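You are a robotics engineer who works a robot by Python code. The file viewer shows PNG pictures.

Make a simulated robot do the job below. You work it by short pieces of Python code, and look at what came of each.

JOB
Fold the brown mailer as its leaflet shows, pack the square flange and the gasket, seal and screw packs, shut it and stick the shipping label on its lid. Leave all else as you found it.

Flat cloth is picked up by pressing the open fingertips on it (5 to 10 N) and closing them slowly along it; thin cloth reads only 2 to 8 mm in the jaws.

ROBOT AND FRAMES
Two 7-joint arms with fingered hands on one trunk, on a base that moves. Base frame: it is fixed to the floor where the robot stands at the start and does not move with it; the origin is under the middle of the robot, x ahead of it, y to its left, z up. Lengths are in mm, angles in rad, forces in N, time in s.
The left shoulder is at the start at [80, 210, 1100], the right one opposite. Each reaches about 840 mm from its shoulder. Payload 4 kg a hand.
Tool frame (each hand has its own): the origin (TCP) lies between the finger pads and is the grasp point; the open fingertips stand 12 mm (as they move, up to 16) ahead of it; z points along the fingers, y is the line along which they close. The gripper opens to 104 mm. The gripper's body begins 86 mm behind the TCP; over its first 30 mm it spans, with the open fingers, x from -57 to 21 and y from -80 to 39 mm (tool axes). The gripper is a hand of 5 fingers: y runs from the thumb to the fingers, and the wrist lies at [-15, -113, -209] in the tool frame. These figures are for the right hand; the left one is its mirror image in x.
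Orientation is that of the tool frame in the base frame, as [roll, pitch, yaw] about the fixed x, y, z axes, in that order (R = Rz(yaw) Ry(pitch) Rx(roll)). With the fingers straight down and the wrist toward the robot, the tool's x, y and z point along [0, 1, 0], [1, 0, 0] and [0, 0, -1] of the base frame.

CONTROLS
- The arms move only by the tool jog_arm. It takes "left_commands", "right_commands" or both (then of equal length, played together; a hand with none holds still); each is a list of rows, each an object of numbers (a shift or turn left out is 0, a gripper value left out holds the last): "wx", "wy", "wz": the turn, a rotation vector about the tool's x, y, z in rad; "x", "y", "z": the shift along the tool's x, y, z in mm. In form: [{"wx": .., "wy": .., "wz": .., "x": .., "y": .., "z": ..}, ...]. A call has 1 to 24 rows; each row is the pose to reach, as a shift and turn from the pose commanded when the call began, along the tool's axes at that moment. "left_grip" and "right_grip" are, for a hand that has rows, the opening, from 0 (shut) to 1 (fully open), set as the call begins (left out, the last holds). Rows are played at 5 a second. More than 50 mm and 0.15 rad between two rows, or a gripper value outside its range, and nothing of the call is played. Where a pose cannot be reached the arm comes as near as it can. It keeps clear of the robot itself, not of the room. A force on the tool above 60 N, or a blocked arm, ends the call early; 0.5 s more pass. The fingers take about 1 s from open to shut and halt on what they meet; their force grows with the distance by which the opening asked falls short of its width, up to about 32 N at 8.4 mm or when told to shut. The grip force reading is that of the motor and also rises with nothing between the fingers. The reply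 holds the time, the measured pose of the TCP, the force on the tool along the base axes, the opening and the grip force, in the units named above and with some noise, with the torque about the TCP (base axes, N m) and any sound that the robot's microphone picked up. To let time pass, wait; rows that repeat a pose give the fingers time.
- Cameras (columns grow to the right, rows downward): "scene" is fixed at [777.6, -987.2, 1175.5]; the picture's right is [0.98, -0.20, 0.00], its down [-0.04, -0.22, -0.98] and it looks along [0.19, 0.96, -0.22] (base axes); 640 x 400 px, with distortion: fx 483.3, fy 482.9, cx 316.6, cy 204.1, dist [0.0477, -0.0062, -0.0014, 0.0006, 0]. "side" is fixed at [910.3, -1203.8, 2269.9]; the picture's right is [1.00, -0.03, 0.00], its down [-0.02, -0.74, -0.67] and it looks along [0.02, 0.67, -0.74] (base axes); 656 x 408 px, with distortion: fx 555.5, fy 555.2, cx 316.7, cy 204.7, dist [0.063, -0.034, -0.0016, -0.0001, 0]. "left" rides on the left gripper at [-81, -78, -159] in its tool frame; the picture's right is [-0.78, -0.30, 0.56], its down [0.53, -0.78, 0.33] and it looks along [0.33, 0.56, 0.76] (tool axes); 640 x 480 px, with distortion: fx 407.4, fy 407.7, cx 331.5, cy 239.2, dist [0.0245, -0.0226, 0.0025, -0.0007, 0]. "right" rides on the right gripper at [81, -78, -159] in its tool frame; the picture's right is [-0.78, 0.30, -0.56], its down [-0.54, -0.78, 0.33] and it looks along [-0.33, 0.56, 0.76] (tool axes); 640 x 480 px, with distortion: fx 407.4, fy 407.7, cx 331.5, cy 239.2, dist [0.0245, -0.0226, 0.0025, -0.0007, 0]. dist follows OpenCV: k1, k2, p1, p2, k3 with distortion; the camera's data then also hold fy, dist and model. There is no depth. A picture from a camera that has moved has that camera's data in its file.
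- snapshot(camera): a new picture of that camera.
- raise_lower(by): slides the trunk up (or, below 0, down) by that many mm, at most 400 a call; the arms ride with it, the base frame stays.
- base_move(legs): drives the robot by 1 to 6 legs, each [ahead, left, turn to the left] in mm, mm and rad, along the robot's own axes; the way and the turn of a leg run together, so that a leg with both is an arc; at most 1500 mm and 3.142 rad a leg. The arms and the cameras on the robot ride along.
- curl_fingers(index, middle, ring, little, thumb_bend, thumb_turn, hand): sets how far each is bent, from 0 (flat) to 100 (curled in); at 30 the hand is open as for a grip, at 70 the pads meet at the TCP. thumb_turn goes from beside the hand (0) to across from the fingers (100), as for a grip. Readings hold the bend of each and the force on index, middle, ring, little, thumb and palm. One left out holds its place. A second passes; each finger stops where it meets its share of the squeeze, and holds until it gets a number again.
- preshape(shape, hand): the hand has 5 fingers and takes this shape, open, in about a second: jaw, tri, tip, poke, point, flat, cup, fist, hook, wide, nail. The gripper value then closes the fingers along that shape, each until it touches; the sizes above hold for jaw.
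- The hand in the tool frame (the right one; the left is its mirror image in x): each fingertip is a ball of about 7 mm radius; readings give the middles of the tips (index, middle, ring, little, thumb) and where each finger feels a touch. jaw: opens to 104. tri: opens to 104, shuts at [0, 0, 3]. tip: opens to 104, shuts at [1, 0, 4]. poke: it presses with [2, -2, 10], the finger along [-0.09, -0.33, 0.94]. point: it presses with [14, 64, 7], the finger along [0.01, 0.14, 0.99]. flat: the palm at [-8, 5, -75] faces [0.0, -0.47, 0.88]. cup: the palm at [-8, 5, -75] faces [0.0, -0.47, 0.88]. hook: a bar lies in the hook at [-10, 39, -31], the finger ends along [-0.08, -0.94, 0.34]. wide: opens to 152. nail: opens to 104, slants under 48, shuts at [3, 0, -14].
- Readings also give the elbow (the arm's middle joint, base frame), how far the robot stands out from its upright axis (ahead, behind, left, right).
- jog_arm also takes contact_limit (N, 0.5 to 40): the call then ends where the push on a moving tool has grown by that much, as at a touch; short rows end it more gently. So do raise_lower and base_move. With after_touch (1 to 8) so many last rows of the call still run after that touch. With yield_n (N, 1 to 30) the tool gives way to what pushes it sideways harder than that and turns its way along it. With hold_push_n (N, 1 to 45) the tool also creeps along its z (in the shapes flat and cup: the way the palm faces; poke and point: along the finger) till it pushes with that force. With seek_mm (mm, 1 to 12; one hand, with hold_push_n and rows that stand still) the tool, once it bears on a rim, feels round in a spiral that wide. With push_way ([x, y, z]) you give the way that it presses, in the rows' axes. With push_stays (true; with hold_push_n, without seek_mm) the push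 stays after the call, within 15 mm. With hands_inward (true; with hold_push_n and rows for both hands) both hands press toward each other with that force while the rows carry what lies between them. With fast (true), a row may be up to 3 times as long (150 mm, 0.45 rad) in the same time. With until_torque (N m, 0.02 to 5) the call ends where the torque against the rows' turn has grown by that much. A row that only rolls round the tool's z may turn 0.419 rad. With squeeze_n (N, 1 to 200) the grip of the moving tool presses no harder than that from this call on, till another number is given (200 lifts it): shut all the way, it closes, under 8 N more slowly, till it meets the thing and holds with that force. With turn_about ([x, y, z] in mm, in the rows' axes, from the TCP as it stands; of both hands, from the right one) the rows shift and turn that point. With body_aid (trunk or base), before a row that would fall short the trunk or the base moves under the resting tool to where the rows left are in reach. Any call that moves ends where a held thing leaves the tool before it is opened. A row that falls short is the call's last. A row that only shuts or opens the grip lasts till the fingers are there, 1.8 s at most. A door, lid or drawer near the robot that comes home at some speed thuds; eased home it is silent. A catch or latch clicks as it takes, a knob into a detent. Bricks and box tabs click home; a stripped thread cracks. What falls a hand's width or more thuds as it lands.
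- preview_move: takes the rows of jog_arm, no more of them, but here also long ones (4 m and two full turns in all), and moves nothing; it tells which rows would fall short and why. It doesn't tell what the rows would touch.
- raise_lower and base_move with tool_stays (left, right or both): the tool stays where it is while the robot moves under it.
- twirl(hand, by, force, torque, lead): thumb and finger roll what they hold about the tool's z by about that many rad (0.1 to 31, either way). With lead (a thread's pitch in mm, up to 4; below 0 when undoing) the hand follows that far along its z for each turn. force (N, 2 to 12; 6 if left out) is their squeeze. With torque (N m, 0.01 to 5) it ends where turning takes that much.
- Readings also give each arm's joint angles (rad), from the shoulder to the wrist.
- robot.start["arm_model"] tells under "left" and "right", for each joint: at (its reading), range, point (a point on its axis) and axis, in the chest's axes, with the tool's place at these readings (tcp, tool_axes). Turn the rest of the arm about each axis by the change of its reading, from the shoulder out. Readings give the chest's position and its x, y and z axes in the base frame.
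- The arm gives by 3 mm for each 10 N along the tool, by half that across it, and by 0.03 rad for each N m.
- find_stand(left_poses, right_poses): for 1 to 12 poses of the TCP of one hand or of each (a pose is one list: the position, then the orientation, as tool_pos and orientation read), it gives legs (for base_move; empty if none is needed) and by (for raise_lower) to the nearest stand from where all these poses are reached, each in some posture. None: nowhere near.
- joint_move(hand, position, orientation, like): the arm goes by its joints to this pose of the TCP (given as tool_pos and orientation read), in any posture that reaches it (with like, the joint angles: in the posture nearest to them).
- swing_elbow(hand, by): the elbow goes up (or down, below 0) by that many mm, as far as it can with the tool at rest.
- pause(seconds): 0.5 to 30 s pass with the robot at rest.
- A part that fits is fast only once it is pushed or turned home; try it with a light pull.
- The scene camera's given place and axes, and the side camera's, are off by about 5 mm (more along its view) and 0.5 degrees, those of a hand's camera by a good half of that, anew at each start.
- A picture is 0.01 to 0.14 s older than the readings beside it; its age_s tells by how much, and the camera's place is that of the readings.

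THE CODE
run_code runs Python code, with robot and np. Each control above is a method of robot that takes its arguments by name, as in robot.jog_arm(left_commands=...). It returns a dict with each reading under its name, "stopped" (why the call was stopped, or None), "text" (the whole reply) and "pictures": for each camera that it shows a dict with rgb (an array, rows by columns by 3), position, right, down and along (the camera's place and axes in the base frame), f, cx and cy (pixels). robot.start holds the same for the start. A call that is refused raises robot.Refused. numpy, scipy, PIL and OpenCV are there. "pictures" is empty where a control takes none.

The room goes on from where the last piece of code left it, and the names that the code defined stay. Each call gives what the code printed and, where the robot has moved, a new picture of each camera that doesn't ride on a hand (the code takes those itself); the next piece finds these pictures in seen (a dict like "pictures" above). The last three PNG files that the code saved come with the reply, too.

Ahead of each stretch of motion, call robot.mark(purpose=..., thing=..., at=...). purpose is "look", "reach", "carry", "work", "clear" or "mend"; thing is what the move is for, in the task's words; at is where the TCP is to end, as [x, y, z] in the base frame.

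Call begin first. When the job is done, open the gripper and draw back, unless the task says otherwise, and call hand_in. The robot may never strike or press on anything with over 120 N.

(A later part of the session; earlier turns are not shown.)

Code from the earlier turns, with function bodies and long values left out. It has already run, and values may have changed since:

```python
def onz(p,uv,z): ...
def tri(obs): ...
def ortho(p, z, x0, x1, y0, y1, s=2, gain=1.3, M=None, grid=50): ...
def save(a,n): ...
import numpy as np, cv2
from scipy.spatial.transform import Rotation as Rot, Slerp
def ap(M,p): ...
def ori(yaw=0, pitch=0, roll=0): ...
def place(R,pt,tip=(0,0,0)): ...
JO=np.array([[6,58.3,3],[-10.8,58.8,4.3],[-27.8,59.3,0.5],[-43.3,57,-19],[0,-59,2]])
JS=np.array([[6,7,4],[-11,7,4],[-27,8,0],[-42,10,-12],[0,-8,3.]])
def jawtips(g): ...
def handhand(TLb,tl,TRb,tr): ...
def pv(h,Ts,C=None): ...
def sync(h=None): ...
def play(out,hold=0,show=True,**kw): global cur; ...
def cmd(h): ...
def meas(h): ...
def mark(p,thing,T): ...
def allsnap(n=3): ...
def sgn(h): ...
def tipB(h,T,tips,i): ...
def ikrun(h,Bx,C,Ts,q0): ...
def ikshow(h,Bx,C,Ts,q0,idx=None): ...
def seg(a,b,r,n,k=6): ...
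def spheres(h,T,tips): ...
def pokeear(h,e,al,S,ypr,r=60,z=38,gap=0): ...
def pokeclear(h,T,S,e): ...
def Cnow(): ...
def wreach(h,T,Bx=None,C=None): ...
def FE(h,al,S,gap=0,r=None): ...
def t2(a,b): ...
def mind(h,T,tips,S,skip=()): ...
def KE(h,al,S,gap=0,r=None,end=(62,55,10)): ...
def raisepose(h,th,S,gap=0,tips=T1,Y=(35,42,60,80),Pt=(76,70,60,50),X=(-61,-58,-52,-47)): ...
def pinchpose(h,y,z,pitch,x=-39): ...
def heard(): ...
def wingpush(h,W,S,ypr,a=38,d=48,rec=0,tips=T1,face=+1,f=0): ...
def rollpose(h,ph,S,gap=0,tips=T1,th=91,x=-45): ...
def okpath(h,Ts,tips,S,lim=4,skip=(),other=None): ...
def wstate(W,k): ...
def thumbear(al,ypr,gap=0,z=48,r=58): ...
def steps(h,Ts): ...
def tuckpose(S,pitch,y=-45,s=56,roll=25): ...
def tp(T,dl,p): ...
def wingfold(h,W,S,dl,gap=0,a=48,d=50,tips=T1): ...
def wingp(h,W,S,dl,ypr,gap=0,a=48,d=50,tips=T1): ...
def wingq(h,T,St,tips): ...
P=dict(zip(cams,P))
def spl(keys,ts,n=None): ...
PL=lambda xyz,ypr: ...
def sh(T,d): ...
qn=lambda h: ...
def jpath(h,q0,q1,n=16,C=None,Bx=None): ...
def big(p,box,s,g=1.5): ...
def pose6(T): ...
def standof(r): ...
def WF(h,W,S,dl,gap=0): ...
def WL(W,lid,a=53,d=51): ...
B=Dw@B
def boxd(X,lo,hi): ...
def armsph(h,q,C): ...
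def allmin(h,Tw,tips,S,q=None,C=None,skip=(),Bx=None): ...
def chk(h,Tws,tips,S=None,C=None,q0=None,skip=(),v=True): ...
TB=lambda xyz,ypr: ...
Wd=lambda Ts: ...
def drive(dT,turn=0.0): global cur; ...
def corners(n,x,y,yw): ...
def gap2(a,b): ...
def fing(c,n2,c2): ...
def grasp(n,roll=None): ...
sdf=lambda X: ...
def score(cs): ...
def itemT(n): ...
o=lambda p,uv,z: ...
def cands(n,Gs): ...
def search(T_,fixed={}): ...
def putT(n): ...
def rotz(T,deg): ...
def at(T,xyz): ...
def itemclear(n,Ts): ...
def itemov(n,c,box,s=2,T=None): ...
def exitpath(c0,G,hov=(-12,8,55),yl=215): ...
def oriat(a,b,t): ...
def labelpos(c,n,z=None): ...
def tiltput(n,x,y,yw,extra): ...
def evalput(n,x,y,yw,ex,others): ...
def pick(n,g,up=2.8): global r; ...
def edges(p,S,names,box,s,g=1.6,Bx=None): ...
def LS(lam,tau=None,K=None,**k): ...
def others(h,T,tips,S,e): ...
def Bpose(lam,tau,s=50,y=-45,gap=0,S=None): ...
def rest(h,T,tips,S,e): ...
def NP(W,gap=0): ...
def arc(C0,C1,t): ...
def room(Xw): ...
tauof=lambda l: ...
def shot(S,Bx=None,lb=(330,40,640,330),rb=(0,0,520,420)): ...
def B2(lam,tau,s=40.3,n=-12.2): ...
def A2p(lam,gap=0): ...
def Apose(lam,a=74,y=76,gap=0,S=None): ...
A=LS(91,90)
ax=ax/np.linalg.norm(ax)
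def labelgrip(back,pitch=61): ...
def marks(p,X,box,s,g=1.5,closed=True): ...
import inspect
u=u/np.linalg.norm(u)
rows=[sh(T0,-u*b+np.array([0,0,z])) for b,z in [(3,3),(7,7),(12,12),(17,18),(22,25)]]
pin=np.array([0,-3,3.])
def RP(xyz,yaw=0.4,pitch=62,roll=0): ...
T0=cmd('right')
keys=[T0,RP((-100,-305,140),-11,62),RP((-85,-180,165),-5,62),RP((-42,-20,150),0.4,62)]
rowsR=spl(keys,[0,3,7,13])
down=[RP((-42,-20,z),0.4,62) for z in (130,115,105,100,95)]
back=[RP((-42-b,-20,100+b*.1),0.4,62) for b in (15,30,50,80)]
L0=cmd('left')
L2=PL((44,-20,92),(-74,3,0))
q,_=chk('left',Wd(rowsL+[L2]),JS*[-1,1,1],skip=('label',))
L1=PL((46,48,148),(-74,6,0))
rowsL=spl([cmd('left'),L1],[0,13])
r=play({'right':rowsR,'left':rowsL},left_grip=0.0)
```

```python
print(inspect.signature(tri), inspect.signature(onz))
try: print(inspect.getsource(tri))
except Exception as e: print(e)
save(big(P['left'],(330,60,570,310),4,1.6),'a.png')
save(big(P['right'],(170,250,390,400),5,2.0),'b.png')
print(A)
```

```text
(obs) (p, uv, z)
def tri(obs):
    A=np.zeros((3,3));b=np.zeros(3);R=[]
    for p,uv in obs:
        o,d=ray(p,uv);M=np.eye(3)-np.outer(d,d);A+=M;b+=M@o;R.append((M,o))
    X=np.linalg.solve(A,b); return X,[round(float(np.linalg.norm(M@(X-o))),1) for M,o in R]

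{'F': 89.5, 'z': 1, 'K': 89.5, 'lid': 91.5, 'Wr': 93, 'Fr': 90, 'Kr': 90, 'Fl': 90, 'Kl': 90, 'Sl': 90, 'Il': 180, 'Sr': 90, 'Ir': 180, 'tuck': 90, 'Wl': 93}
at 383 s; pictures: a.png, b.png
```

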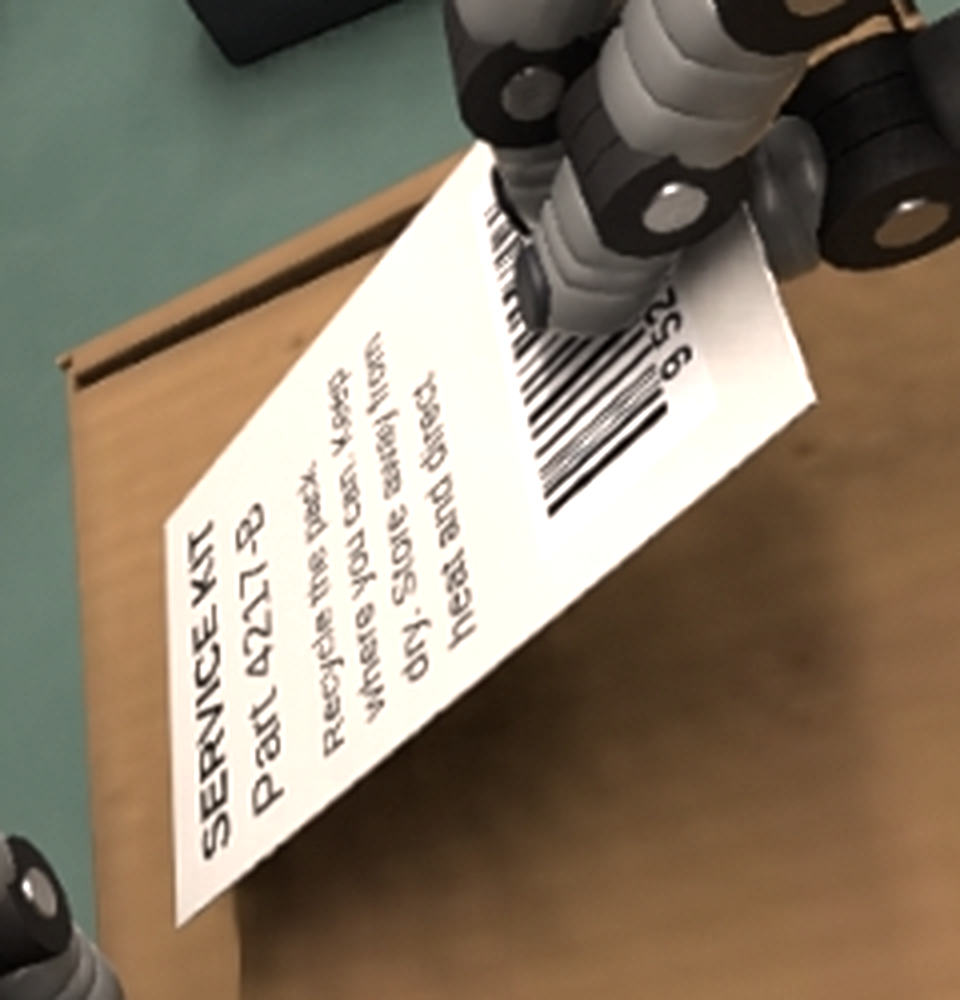

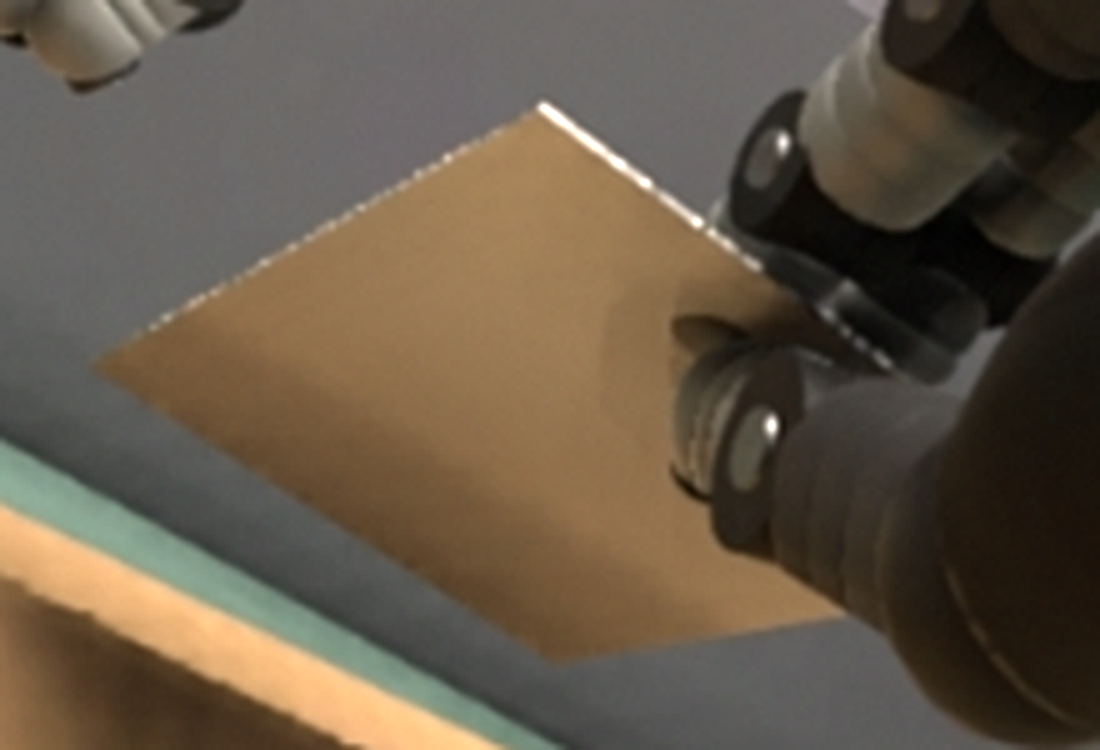

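```python
iB=np.linalg.inv(B)
fl=lambda u,v:(330+u/4-.5,60+v/4-.5); fr=lambda u,v:(170+u/5-.5,250+v/5-.5)
obs={'NL':(fl(818,401),fr(541,101)),'FL':(fl(177,927),fr(90,367)),'FR':(fl(164,523),fr(556,665))}
C3={}
for k,(a,b) in obs.items():
    X,e=tri([(P['left'],a),(P['right'],b)]); C3[k]=ap(iB,X[None])[0]; print(k,C3[k],e)
print(np.linalg.norm(C3['NL']-C3['FL']),np.linalg.norm(C3['FR']-C3['FL']))
d=C3['FL']-C3['NL']; print('yaw',np.degrees(np.arctan2(d[1],d[0])),'tilt',np.degrees(np.arcsin(-d[2]/np.linalg.norm(d))))
d=C3['FL']-C3['FR']; print('yaw2',np.degrees(np.arctan2(-d[0],d[1])),'roll',np.degrees(np.arcsin(d[2]/np.linalg.norm(d))))
# box rim check
z0=B[2,3]
for nm,uv in {'back-right rim':fl(62,360),'back edge':(358,330),'back edge2':(364,470),'front edge':(584,112),'front edge2':(636,215)}.items():
    print(nm, ap(iB,np.array(onz(P['left'],uv,z0+77))[None]))
save(ortho(P['left'],76,-110,110,-160,160,s=3,M=B,grid=20),'a.png')
save(ortho(P['side'],76,-110,110,-160,160,s=3,M=B,grid=20),'b.png')
```

```text
NL [-52.2  14.9 162.7] [1.5, 1.5]
FL [ 48.3  18.9 104.7] [1.2, 1.2]
FR [ 48.4 -58.1  97.8] [1.2, 1.2]
116.10399827357995 77.3239134868869
yaw 2.276387322850779 tilt 29.98078660229744
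yaw2 0.07432145066043687 roll 5.102557955035977
back-right rim [[  80.1 -127.5   77. ]]
back edge [[76.8 29.7 77. ]]
back edge2 [[ 77.8 106.9  77. ]]
front edge [[-81.1 -65.3  77. ]]
front edge2 [[-81.9   5.8  77. ]]
at 383 s; pictures: a.png, b.png
```

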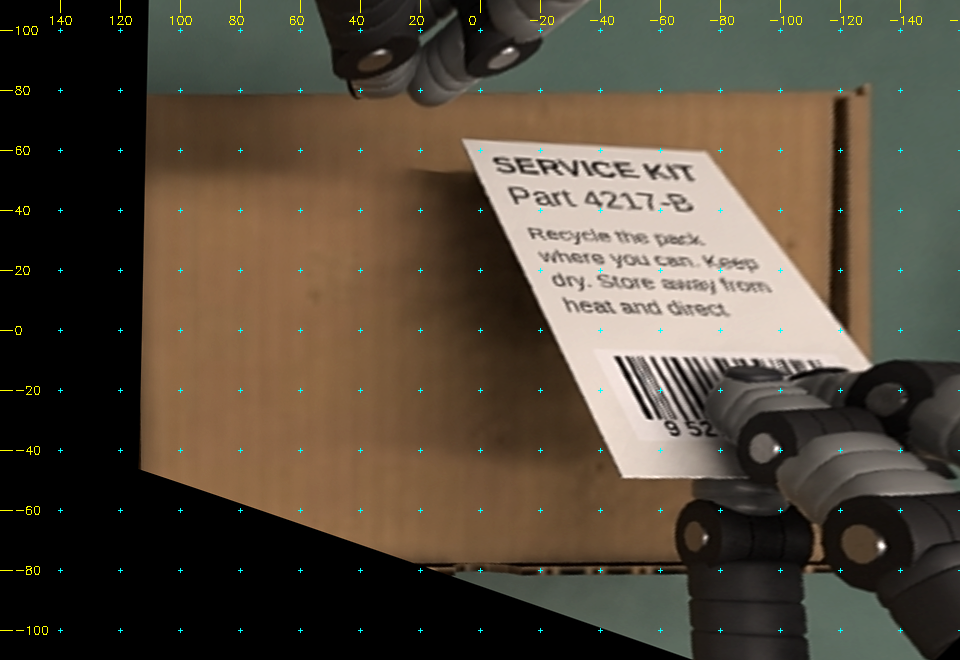

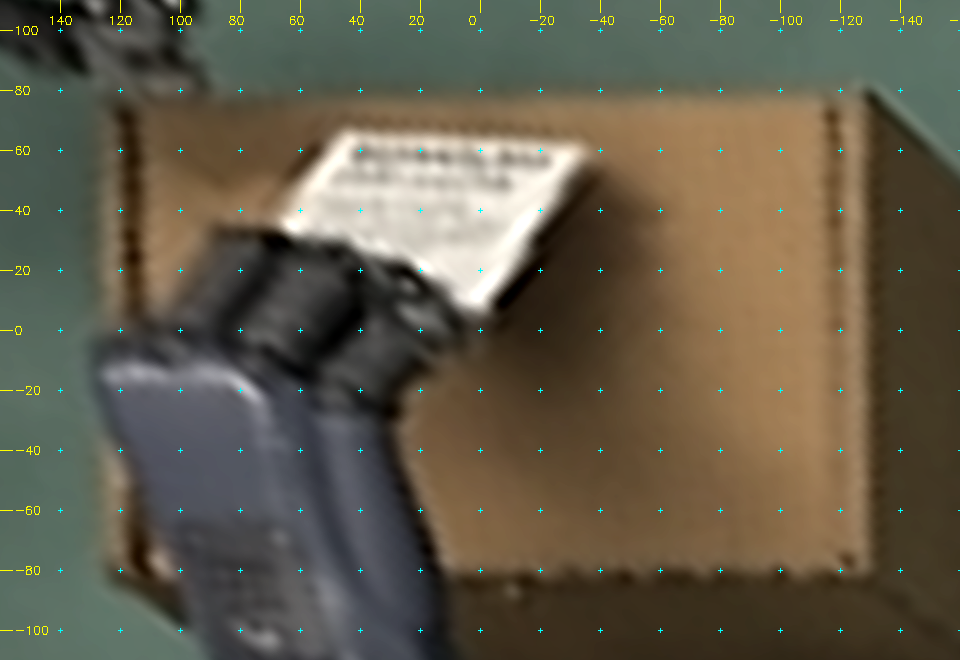

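```python
Tm=meas('right')
ey=C3['FL']-C3['FR']; ey/=np.linalg.norm(ey); ex=C3['FL']-C3['NL']; ex-=ey*(ex@ey); ex/=np.linalg.norm(ex)
RL=np.stack([ex,ey,np.cross(ex,ey)],1); far=(C3['FL']+C3['FR'])/2
TL=np.eye(4); TL[:3,:3]=RL; TL[:3,3]=far
G=np.linalg.inv(TL)@Tm     # hand in label(far edge) frame
pinL=ap(G,pin[None])[0]; print('pinch in label frame',pinL)
def Lab(tilt,fe):
    T=np.eye(4); T[:3,:3]=Rot.from_euler('ZY',[0.2,tilt],degrees=True).as_matrix(); T[:3,3]=fe; return T
fe=np.array([55,-21.5,76.5])
H1=Lab(30,fe+[0,0,0])@G
Rh=H1[:3,:3]
def arc(t,dz=0): return place(Rh,ap(Lab(t,fe),pinL[None])[0]+[0,0,dz],pin)
for t in (30,22,14): print(t, ap(arc(t),pin[None]))
sync()
rowsR=spl([cmd('right'),arc(30,6)],[0,3])+[arc(30),arc(26),arc(21.5),arc(17.5),arc(14.5),arc(13.5)]
LA=PL((38,-21,108),(-74,3,0))
rowsL=spl([cmd('left'),PL((42,10,138),(-74,4,0)),LA],[0,5,9])
print(steps('left',rowsL),steps('right',rowsR))
chk('right',Wd(rowsR),JS,skip=('label',)); chk('left',Wd(rowsL),JS*[-1,1,1],skip=('label',))
print([handhand(a,JS*[-1,1,1],b,JS)[0] for a,b in zip(rowsL,rowsR)])
print(pv('right',Wd(rowsR))['text'][:100],pv('left',Wd(rowsL))['text'][:100])
```

```text
pinch in label frame [-103.5    2.4   -0.6]
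30 [[-34.9 -19.4 127.7]]
22 [[-41.2 -19.5 114.7]]
14 [[-45.5 -19.5 100.9]]
(np.float64(12.5763799957493), 0.005775979570818294) (np.float64(8.124443728580129), 0.02969546916050016)
right [55.5, 52.4, 46.5, 40.6, 33.8, 25.8, 18.7, 13.4, 11.6] (11.6, 'F', 'thumb2') err 0.0 q [0.61, 0.88, -2.09, 2.0, -1.01, -1.33, 1.61] q4 [2.  2.1] elbow z 915
left [58.4, 57.2, 55.4, 53.0, 50.3, 46.0, 39.0, 30.3, 20.6] (20.6, 'lid', 'thumb3') err 0.0 q [0.54, 1.28, -1.19, 1.47, 1.36, -1.22, -0.19] q4 [1.5 1.5] elbow z 1007
[40.1, 33.2, 27.6, 25.7, 28.4, 31.4, 31.5, 30.8, 29.1]
every row is in reach
right fingertips at the last pose, as now bent (base frame): [[779.0, 168.0, 9 every row is in reach
left fingertips at the last pose, as now bent (base frame): [[844.0, 207.0, 90
at 383 s; pictures: scene, side
```

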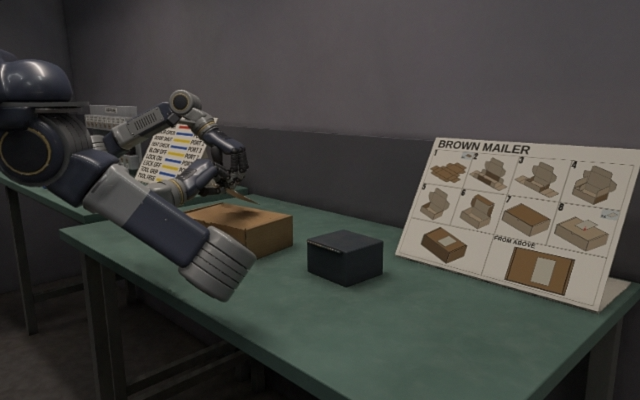

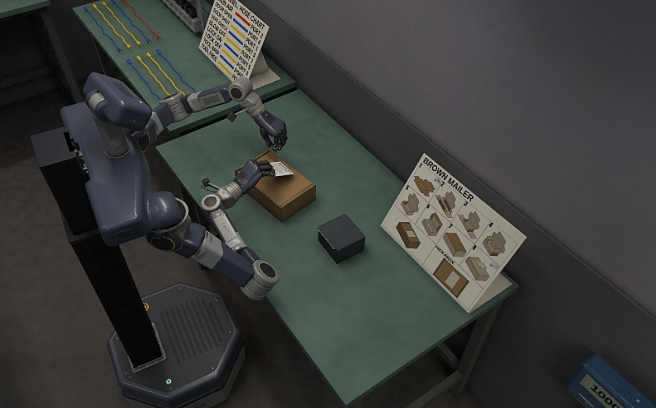

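```python
mark('carry','shipping label',rowsR[-1])
r=play({'right':rowsR,'left':rowsL})
print([l for l in r['text'].split('\n') if l.startswith(('right_touch','right_finger','right_force','right_torque','sound','stopped','heard'))])
allsnap(4)
save(np.clip(P['right']['rgb']*1.4,0,255).astype(np.uint8),'a.png')
save(np.clip(P['left']['rgb']*1.3,0,255).astype(np.uint8),'b.png')
save(ortho(P['left'],76,-110,110,-160,160,s=3,M=B,grid=20),'c.png')
```

```text
t 385.3 stopped: None []
  left tcp [ 36.4 -19.4 106.5] ypr [-74.1   3.1  -0.1] cmd-meas [ 1.6 -1.6  1.5] F [0.6 0.2 0. ] w 0.0 ff [0.1, 0.0, 0.1, 0.0, 0.0, 0.0]
    tips [[30.8, -23.5, 102.9], [47.0, -18.8, 103.5], [64.3, -15.1, 106.3], [79.0, -12.3, 119.0], [35.3, -17.1, 106.1]] elbow [-95. 366. 206.] q [0.56, 1.28, -1.18, 1.5, 1.36, -1.23, -0.18]
  right tcp [-44.5 -17.9 102.9] ypr [ 10.2  61.8 -10.9] cmd-meas [-2.5 -1.2  1.2] F [-0.2 -0.1 -0.3] w 0.1 ff [6.5, 1.0, 0.6, 0.0, 7.7, 0.0]
    tips [[-40.3, -12.3, 101.4], [-40.1, -28.7, 103.6], [-44.6, -44.9, 104.9], [-54.6, -59.6, 114.4], [-46.6, -17.8, 93.6]] elbow [-345. -328.  110.] q [0.62, 0.87, -2.08, 2.0, -1.02, -1.31, 1.6]
  note: ["left joints allow a turn about the tool's z of: [1.745, -3.316]", "right joints allow a turn about the tool's z of: [4.538, -1.396]"]
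['right_force: [-0.1, -0.2, -0.3]', 'right_torque: [0.02, 0.0, -0.01]', 'right_finger forces: [6.5, 1.0, 0.6, 0.0, 7.7, 0.0]', 'right_fingertips: [[5.6, 1.1, 4.2], [-10.9, 1.7, 3.9], [-27.1, -0.6, -0.2], [-42.5, 1.9, -13.0], [0.9, -9.2, 2.5]]', 'right_touch: [[6.2, -2.5, 5.0], [-10.2, -3.4, 5.2], [-27.1, -4.7, 2.2], -, [0.3, -5.0, 0.9]]']
at 385 s; pictures: scene, side, a.png, b.png, c.png
```

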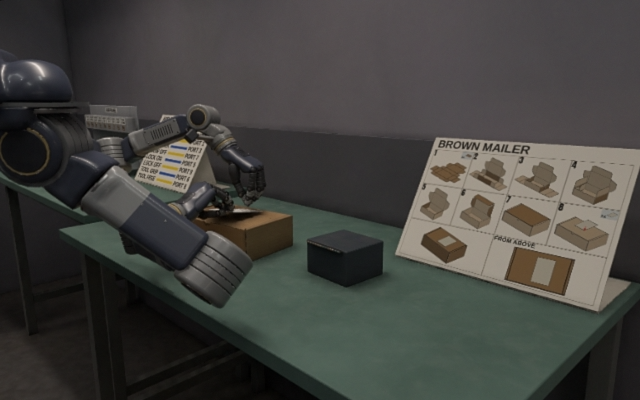

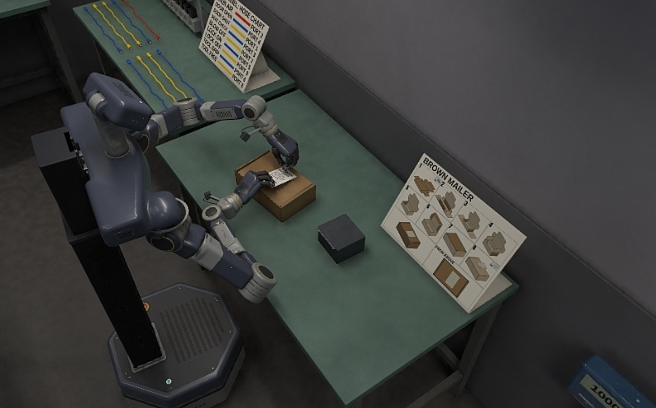

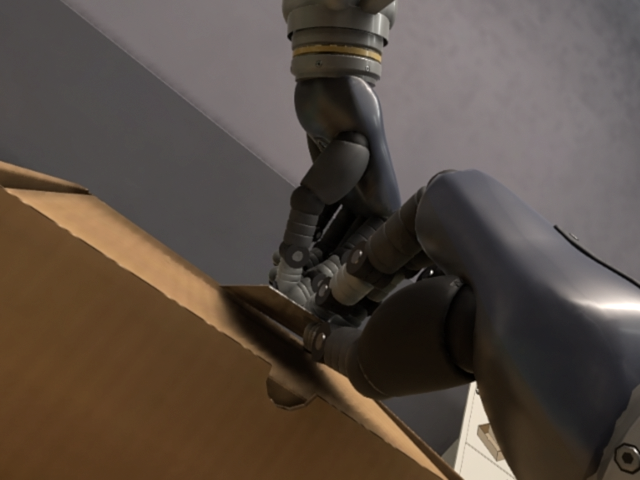

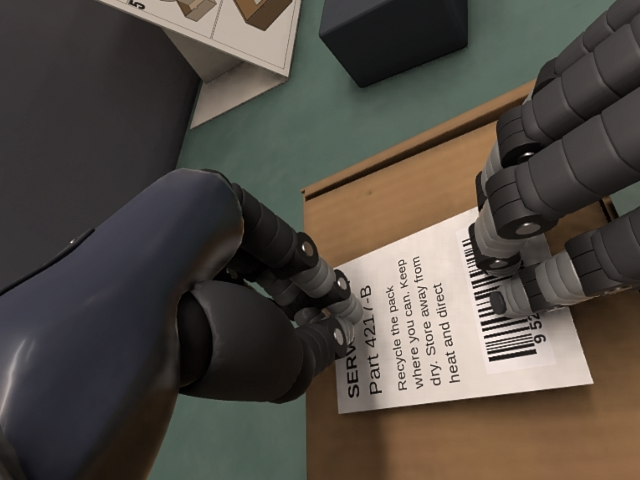

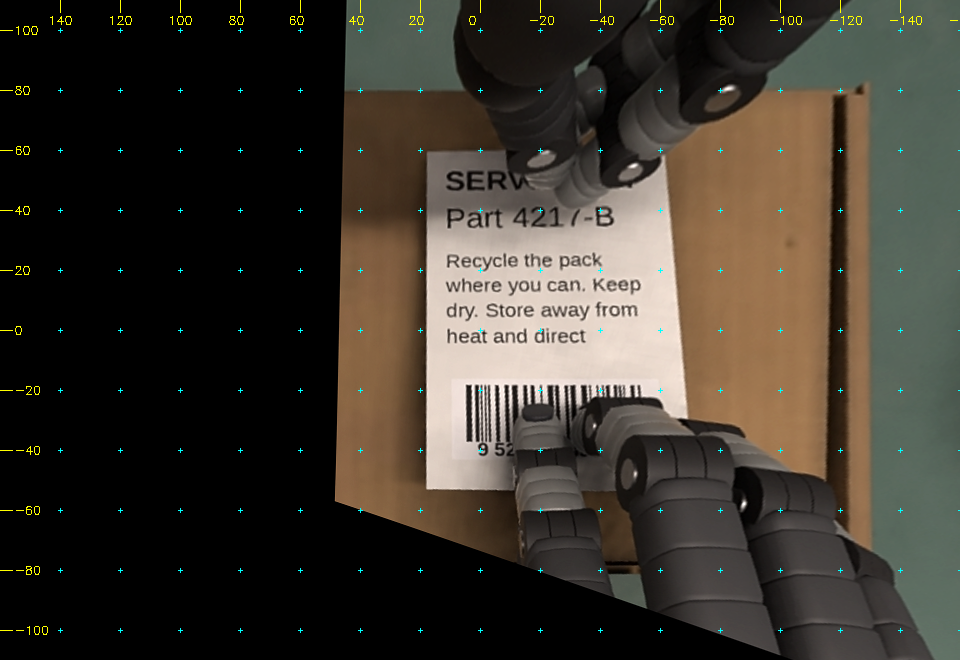

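```python
sync('left')
L0=cmd('left'); LP=sh(L0,[1,-1,-7])
mark('work','shipping label',at(LP,[38,-21,91]))
r=play({'left':[sh(L0,[.5,-.5,-4])]+[LP]*6},hold_push_n=5,push_stays=True)
print(r['text'][:400])
print([l for l in r['text'].split('\n') if l.startswith(('left_touch','left_finger f','left_mean','right_touch','right_finger f','right_force','sound','stopped','heard'))])
allsnap(3)
save(np.clip(P['right']['rgb']*1.4,0,255).astype(np.uint8),'a.png')
save(ortho(P['left'],76,-110,110,-160,160,s=3,M=B,grid=20),'c.png')
```

```text
t 386.9 stopped: None []
  left tcp [ 37.5 -21.1  95.2] ypr [-73.9   3.4  -0.1] cmd-meas [0. 0. 0.] F [1.4 0.7 4.7] w 0.0 ff [0.0, 0.1, 0.1, 0.1, 0.0, 0.0]
    tips [[31.9, -25.3, 91.7], [48.0, -20.5, 92.2], [65.3, -16.8, 95.1], [80.0, -13.8, 107.7], [37.3, -17.8, 94.3]] elbow [-98. 363. 195.] q [0.55, 1.25, -1.2, 1.49, 1.34, -1.2, -0.2]
  right tcp [-45.6 -17.7 101.9] ypr [ 10.3  61.8 -11. ] cmd-meas [-1.4 -1.4  2.2] F [-0.7 -0.9 -1.6] w 0.1 ff [4.6, 1.3, 0.0, 0.0, 7.3, 0.1]
    tips [[-41.1, -12.3, 101.9], [-41.2, -28.6, 102.6], [-45.7, -44.8, 103.9], [-55.7, -59.5, 113.4], [-47.6, -17.7, 92.6]] elbow [-349. -330.  109.] q [0.62, 0.87, -2.08, 2.0, -1.03, -1.31, 1.6]
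  note: ["left joints allow a turn about the tool's z of: [1.745, -3.316]"]
time_s: 386.9
left_tool_pos: [844.4, 213.4, 896.7]
left_orientation: [3.082, 0.002, 1.005]
left_force: [0.6, 1.4, 4.7]
left_mean force: [-0.09, 0.44, 3.66]
left_still pressing with: 5
left_torque: [-0.03, -0.02, 0.01]
left_grip_width: 0.0
left_grip_force: 14.5
left_shape: jaw
left_bend: [71.0, 72.0, 71.0, 71.0, 73.0, 100.0]
left_finger forces: [0.0, 0.1, 0.1, 0.1, 0.0, 0.0]
left_fingertips: [[-6.5
['left_mean force: [-0.09, 0.44, 3.66]', 'left_finger forces: [0.0, 0.1, 0.1, 0.1, 0.0, 0.0]', 'right_force: [0.1, -1.1, -1.6]', 'right_finger forces: [4.6, 1.3, 0.0, 0.0, 7.3, 0.1]', 'right_touch: [[6.9, -1.9, 5.3], [-9.3, -2.9, 5.7], -, -, [-0.3, -3.9, 0.7]]']
at 387 s; pictures: scene, side, a.png, c.png
```

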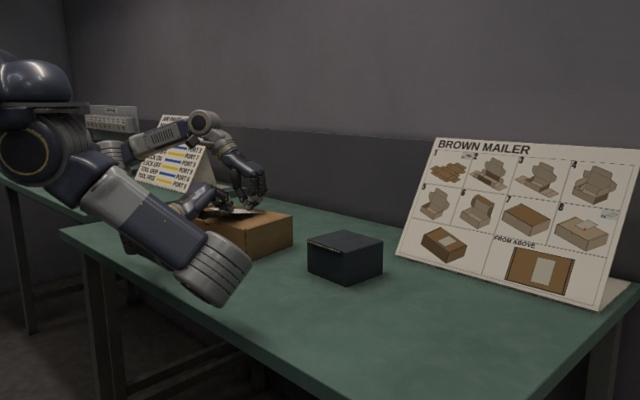

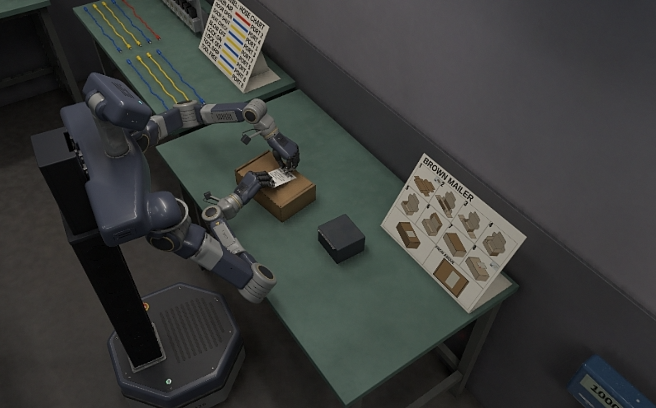

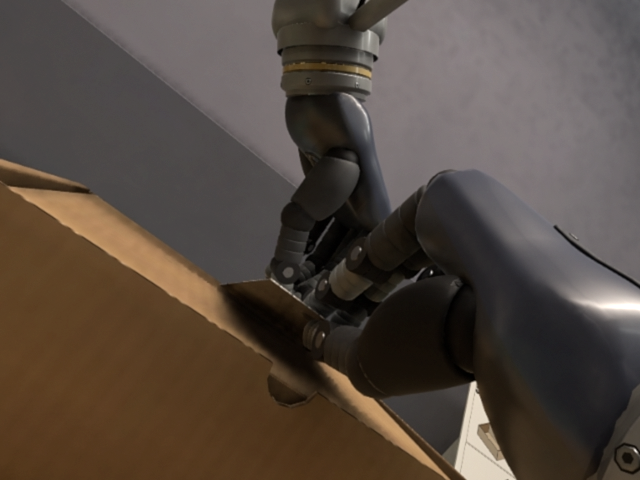

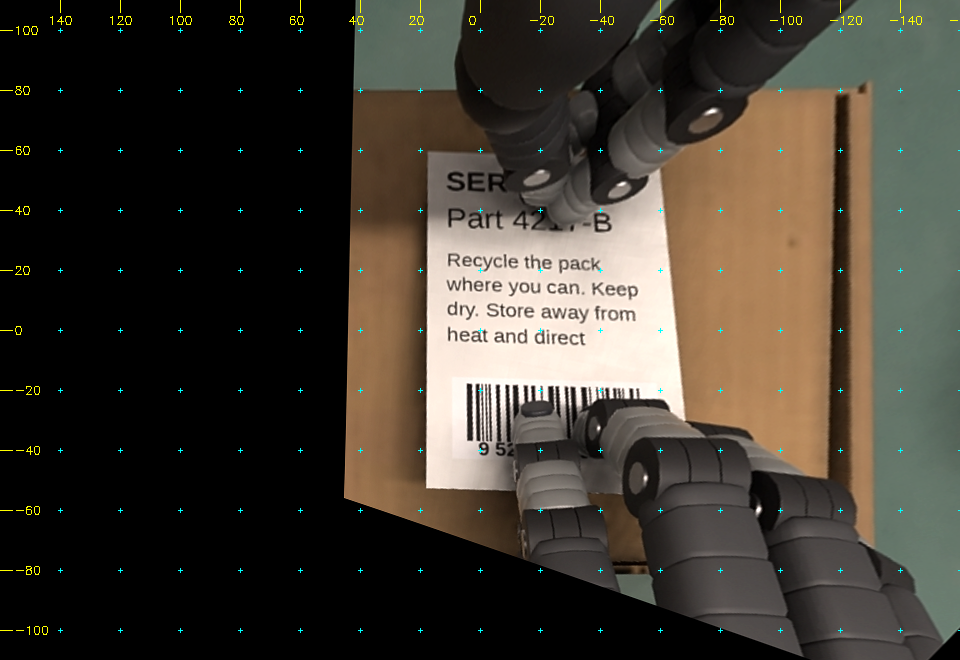

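```python
sync('right'); T0=cmd('right')
rows=[sh(T0,[-b,0,z]) for b,z in [(0,2),(2,4),(7,4.5),(14,5),(24,7),(36,12)]]
Tend=RP((-110,-170,165),-4,62)
rows+=spl([rows[-1],RP((-100,-50,135),3,62,-5),Tend],[0,2,7])
print(steps('right',rows))
q,m=chk('right',Wd(rows),jawtips(0.15),skip=('label',))
print(pv('right',Wd(rows))['text'][:60])
print([handhand(meas('left'),JS*[-1,1,1],b,jawtips(.15))[0] for b in rows], handhand(PL((-45,-21,88),(-74,3,0)),JS*[-1,1,1],Tend,JO))
if m[0]>3 and steps('right',rows)[0]<50 and steps('right',rows)[1]<.15:
    mark('clear','shipping label',Tend)
    r=play({'right':rows},right_grip=0.15)
    print([l for l in r['text'].split('\n') if l.startswith(('left_touch','left_still','left_mean','right_touch','sound','stopped','heard'))])
    allsnap(3)
    save(np.clip(P['left']['rgb']*1.3,0,255).astype(np.uint8),'a.png')
    save(big(P['side'],(210,130,340,240),8,1.3),'b.png')
    save(ortho(P['left'],76,-110,110,-160,160,s=3,M=B,grid=20),'c.png')
```

```text
(np.float64(28.64508689649312), 0.03048611710686181)
right [6.3, 8.3, 8.9, 9.3, 9.7, 14.8, 32.2, 45.7, 54.6, 62.8, 69.5, 75.9, 87.5] (6.3, 'lid', 'thumb3') err 0.0 q [1.24, 1.33, -2.31, 2.38, -1.01, -1.2, 1.95] q4 [2.  2.4] elbow z 911
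every row is in reach
right fingertips at the last pose, as 
[23.9, 26.2, 30.9, 37.5, 47.4, 59.9, 74.3, 85.4, 94.4, 106.6, 121.8, 139.6, 158.5] (112.2, 'palm', 'index3')
t 390.0 stopped: None []
  left tcp [ 38.7 -20.5  89.9] ypr [-73.9   3.4   0. ] cmd-meas [-1.2 -0.6  5.3] F [-1.6  0.5  5.4] w 0.0 ff [0.1, 0.1, 0.0, 0.0, 0.0, 0.1]
    tips [[33.1, -24.6, 86.3], [49.2, -19.8, 86.9], [66.6, -16.1, 89.8], [81.2, -13.2, 102.5], [38.6, -17.1, 89.0]] elbow [-102.  363.  187.] q [0.56, 1.24, -1.2, 1.49, 1.33, -1.2, -0.2]
  right tcp [-113.3 -170.   172.7] ypr [-3.8 62.  -0.1] cmd-meas [ 2.   0.1 -3.6] F [ 0.2  0.6 -0.3] w 15.9 ff [0.1, 0.1, 0.1, 0.0, 0.0, 0.0]
    tips [[-102.1, -164.5, 184.9], [-103.0, -181.3, 184.4], [-108.2, -197.5, 186.7], [-118.4, -211.6, 194.3], [-118.0, -170.2, 157.2]] elbow [-483. -431.  243.] q [1.25, 1.36, -2.31, 2.4, -1.01, -1.21, 1.95]
  note: ["right joints allow a turn about the tool's z of: [1.571, -0.524]"]
['left_still pressing with: 5']
at 390 s; pictures: scene, side, a.png, b.png, c.png
```

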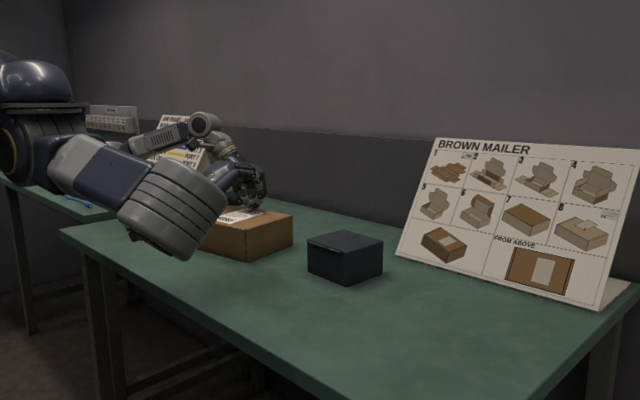

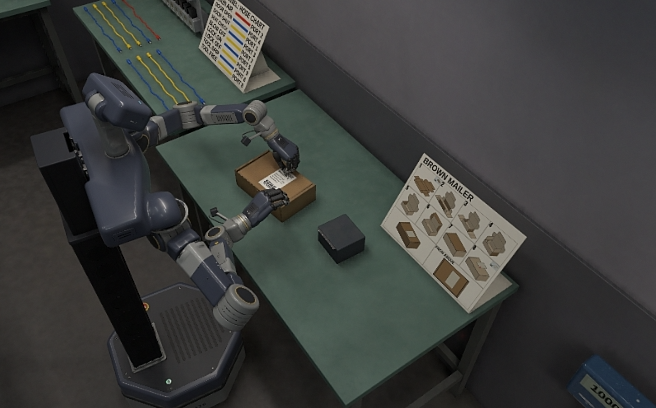

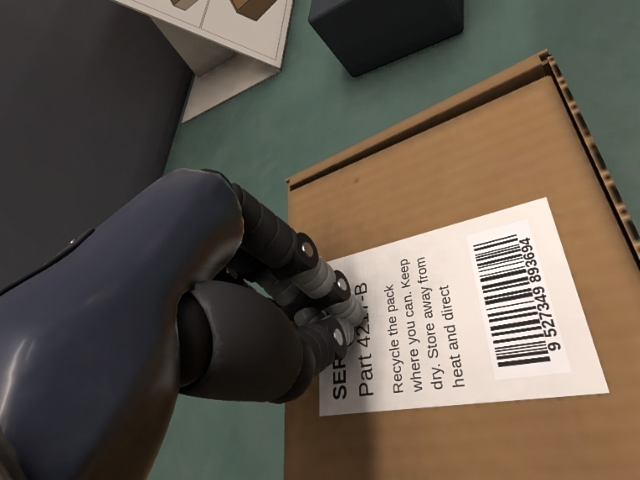

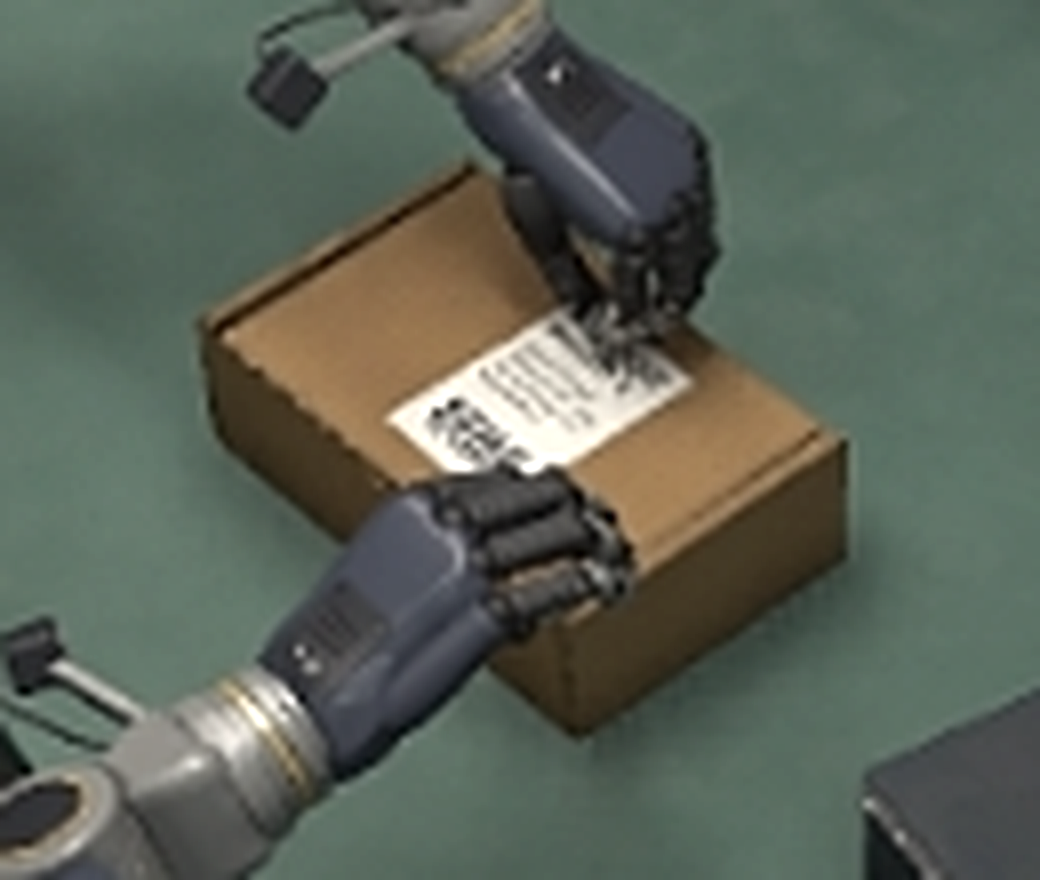

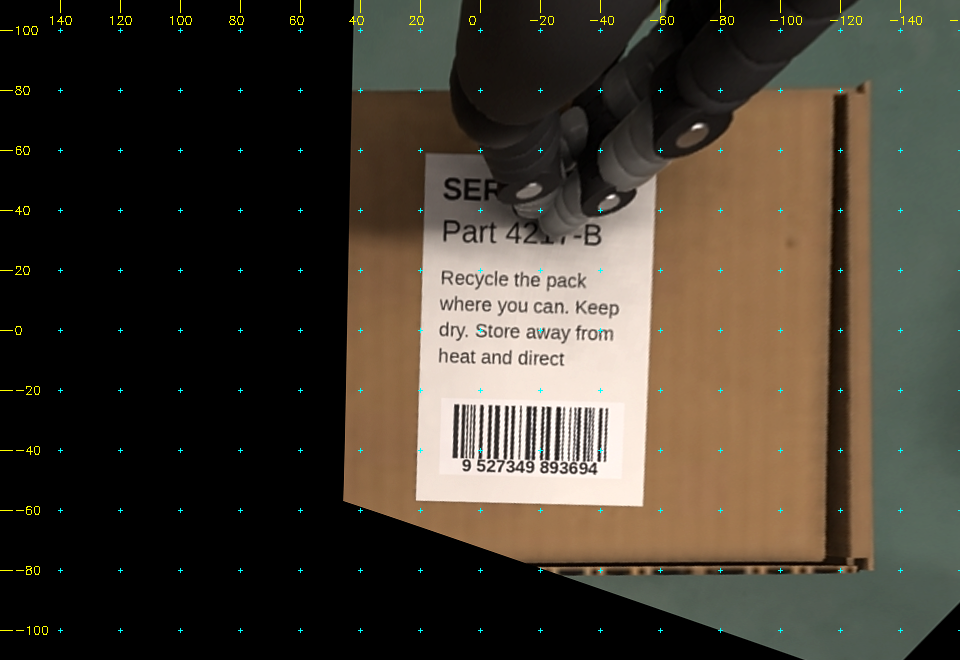

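```python
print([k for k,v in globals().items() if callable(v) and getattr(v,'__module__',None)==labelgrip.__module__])
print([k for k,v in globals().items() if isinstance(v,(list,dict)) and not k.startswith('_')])
for nm in ['panels','model','faces','boxmodel','geom']:
    if nm in globals():
        try:
            o=globals()[nm](A)
            for k in ('lid','tuck','Wl','Wr','F'): print(nm,k,np.round(o[k],1).tolist())
        except Exception as e: print(nm,e)
```

```text
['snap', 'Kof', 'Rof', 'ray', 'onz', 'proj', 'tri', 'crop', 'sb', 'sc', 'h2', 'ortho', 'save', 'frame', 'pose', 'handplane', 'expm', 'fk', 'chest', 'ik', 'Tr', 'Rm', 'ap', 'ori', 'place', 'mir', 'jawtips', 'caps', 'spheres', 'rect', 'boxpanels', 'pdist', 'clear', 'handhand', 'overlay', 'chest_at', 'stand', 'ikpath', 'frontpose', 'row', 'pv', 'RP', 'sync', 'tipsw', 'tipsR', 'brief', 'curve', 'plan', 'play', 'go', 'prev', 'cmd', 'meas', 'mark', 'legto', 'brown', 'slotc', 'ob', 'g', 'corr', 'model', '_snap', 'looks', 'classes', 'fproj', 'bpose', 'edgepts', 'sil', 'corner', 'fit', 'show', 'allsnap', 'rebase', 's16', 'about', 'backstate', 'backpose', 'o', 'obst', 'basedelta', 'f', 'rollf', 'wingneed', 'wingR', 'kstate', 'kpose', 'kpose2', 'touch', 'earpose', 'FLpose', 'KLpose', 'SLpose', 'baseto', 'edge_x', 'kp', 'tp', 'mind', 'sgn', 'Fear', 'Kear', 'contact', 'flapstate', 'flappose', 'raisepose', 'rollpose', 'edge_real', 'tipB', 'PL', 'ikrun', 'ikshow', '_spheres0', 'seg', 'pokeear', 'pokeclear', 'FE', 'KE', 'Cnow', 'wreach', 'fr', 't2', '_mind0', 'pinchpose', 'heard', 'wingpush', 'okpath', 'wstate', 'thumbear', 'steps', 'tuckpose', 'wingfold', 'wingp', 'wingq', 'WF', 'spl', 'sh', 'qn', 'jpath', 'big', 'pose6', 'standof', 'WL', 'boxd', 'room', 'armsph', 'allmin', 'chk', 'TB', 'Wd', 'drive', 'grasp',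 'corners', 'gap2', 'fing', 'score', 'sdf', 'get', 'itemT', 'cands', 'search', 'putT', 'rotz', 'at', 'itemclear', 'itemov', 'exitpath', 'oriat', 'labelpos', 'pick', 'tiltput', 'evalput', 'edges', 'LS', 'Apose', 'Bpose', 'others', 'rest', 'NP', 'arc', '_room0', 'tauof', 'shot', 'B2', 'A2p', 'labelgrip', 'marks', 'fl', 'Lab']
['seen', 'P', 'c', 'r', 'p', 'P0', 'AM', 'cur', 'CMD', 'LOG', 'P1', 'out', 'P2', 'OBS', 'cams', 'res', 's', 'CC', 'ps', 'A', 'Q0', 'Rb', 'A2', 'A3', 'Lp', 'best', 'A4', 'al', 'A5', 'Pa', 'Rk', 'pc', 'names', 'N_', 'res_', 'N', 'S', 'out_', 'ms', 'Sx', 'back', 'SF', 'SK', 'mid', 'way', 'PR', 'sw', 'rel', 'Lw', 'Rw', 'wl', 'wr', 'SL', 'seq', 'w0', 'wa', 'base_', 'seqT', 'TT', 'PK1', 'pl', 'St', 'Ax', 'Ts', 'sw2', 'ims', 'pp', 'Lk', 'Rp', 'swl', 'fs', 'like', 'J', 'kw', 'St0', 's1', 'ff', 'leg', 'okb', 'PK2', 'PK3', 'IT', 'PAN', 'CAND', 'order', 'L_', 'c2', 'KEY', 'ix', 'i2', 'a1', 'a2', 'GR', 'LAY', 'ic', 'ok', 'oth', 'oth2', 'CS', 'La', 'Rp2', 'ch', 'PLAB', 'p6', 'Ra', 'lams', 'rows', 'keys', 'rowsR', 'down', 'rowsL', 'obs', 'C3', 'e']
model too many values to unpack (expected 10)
at 390 s; pictures: none, as the robot has not moved
```

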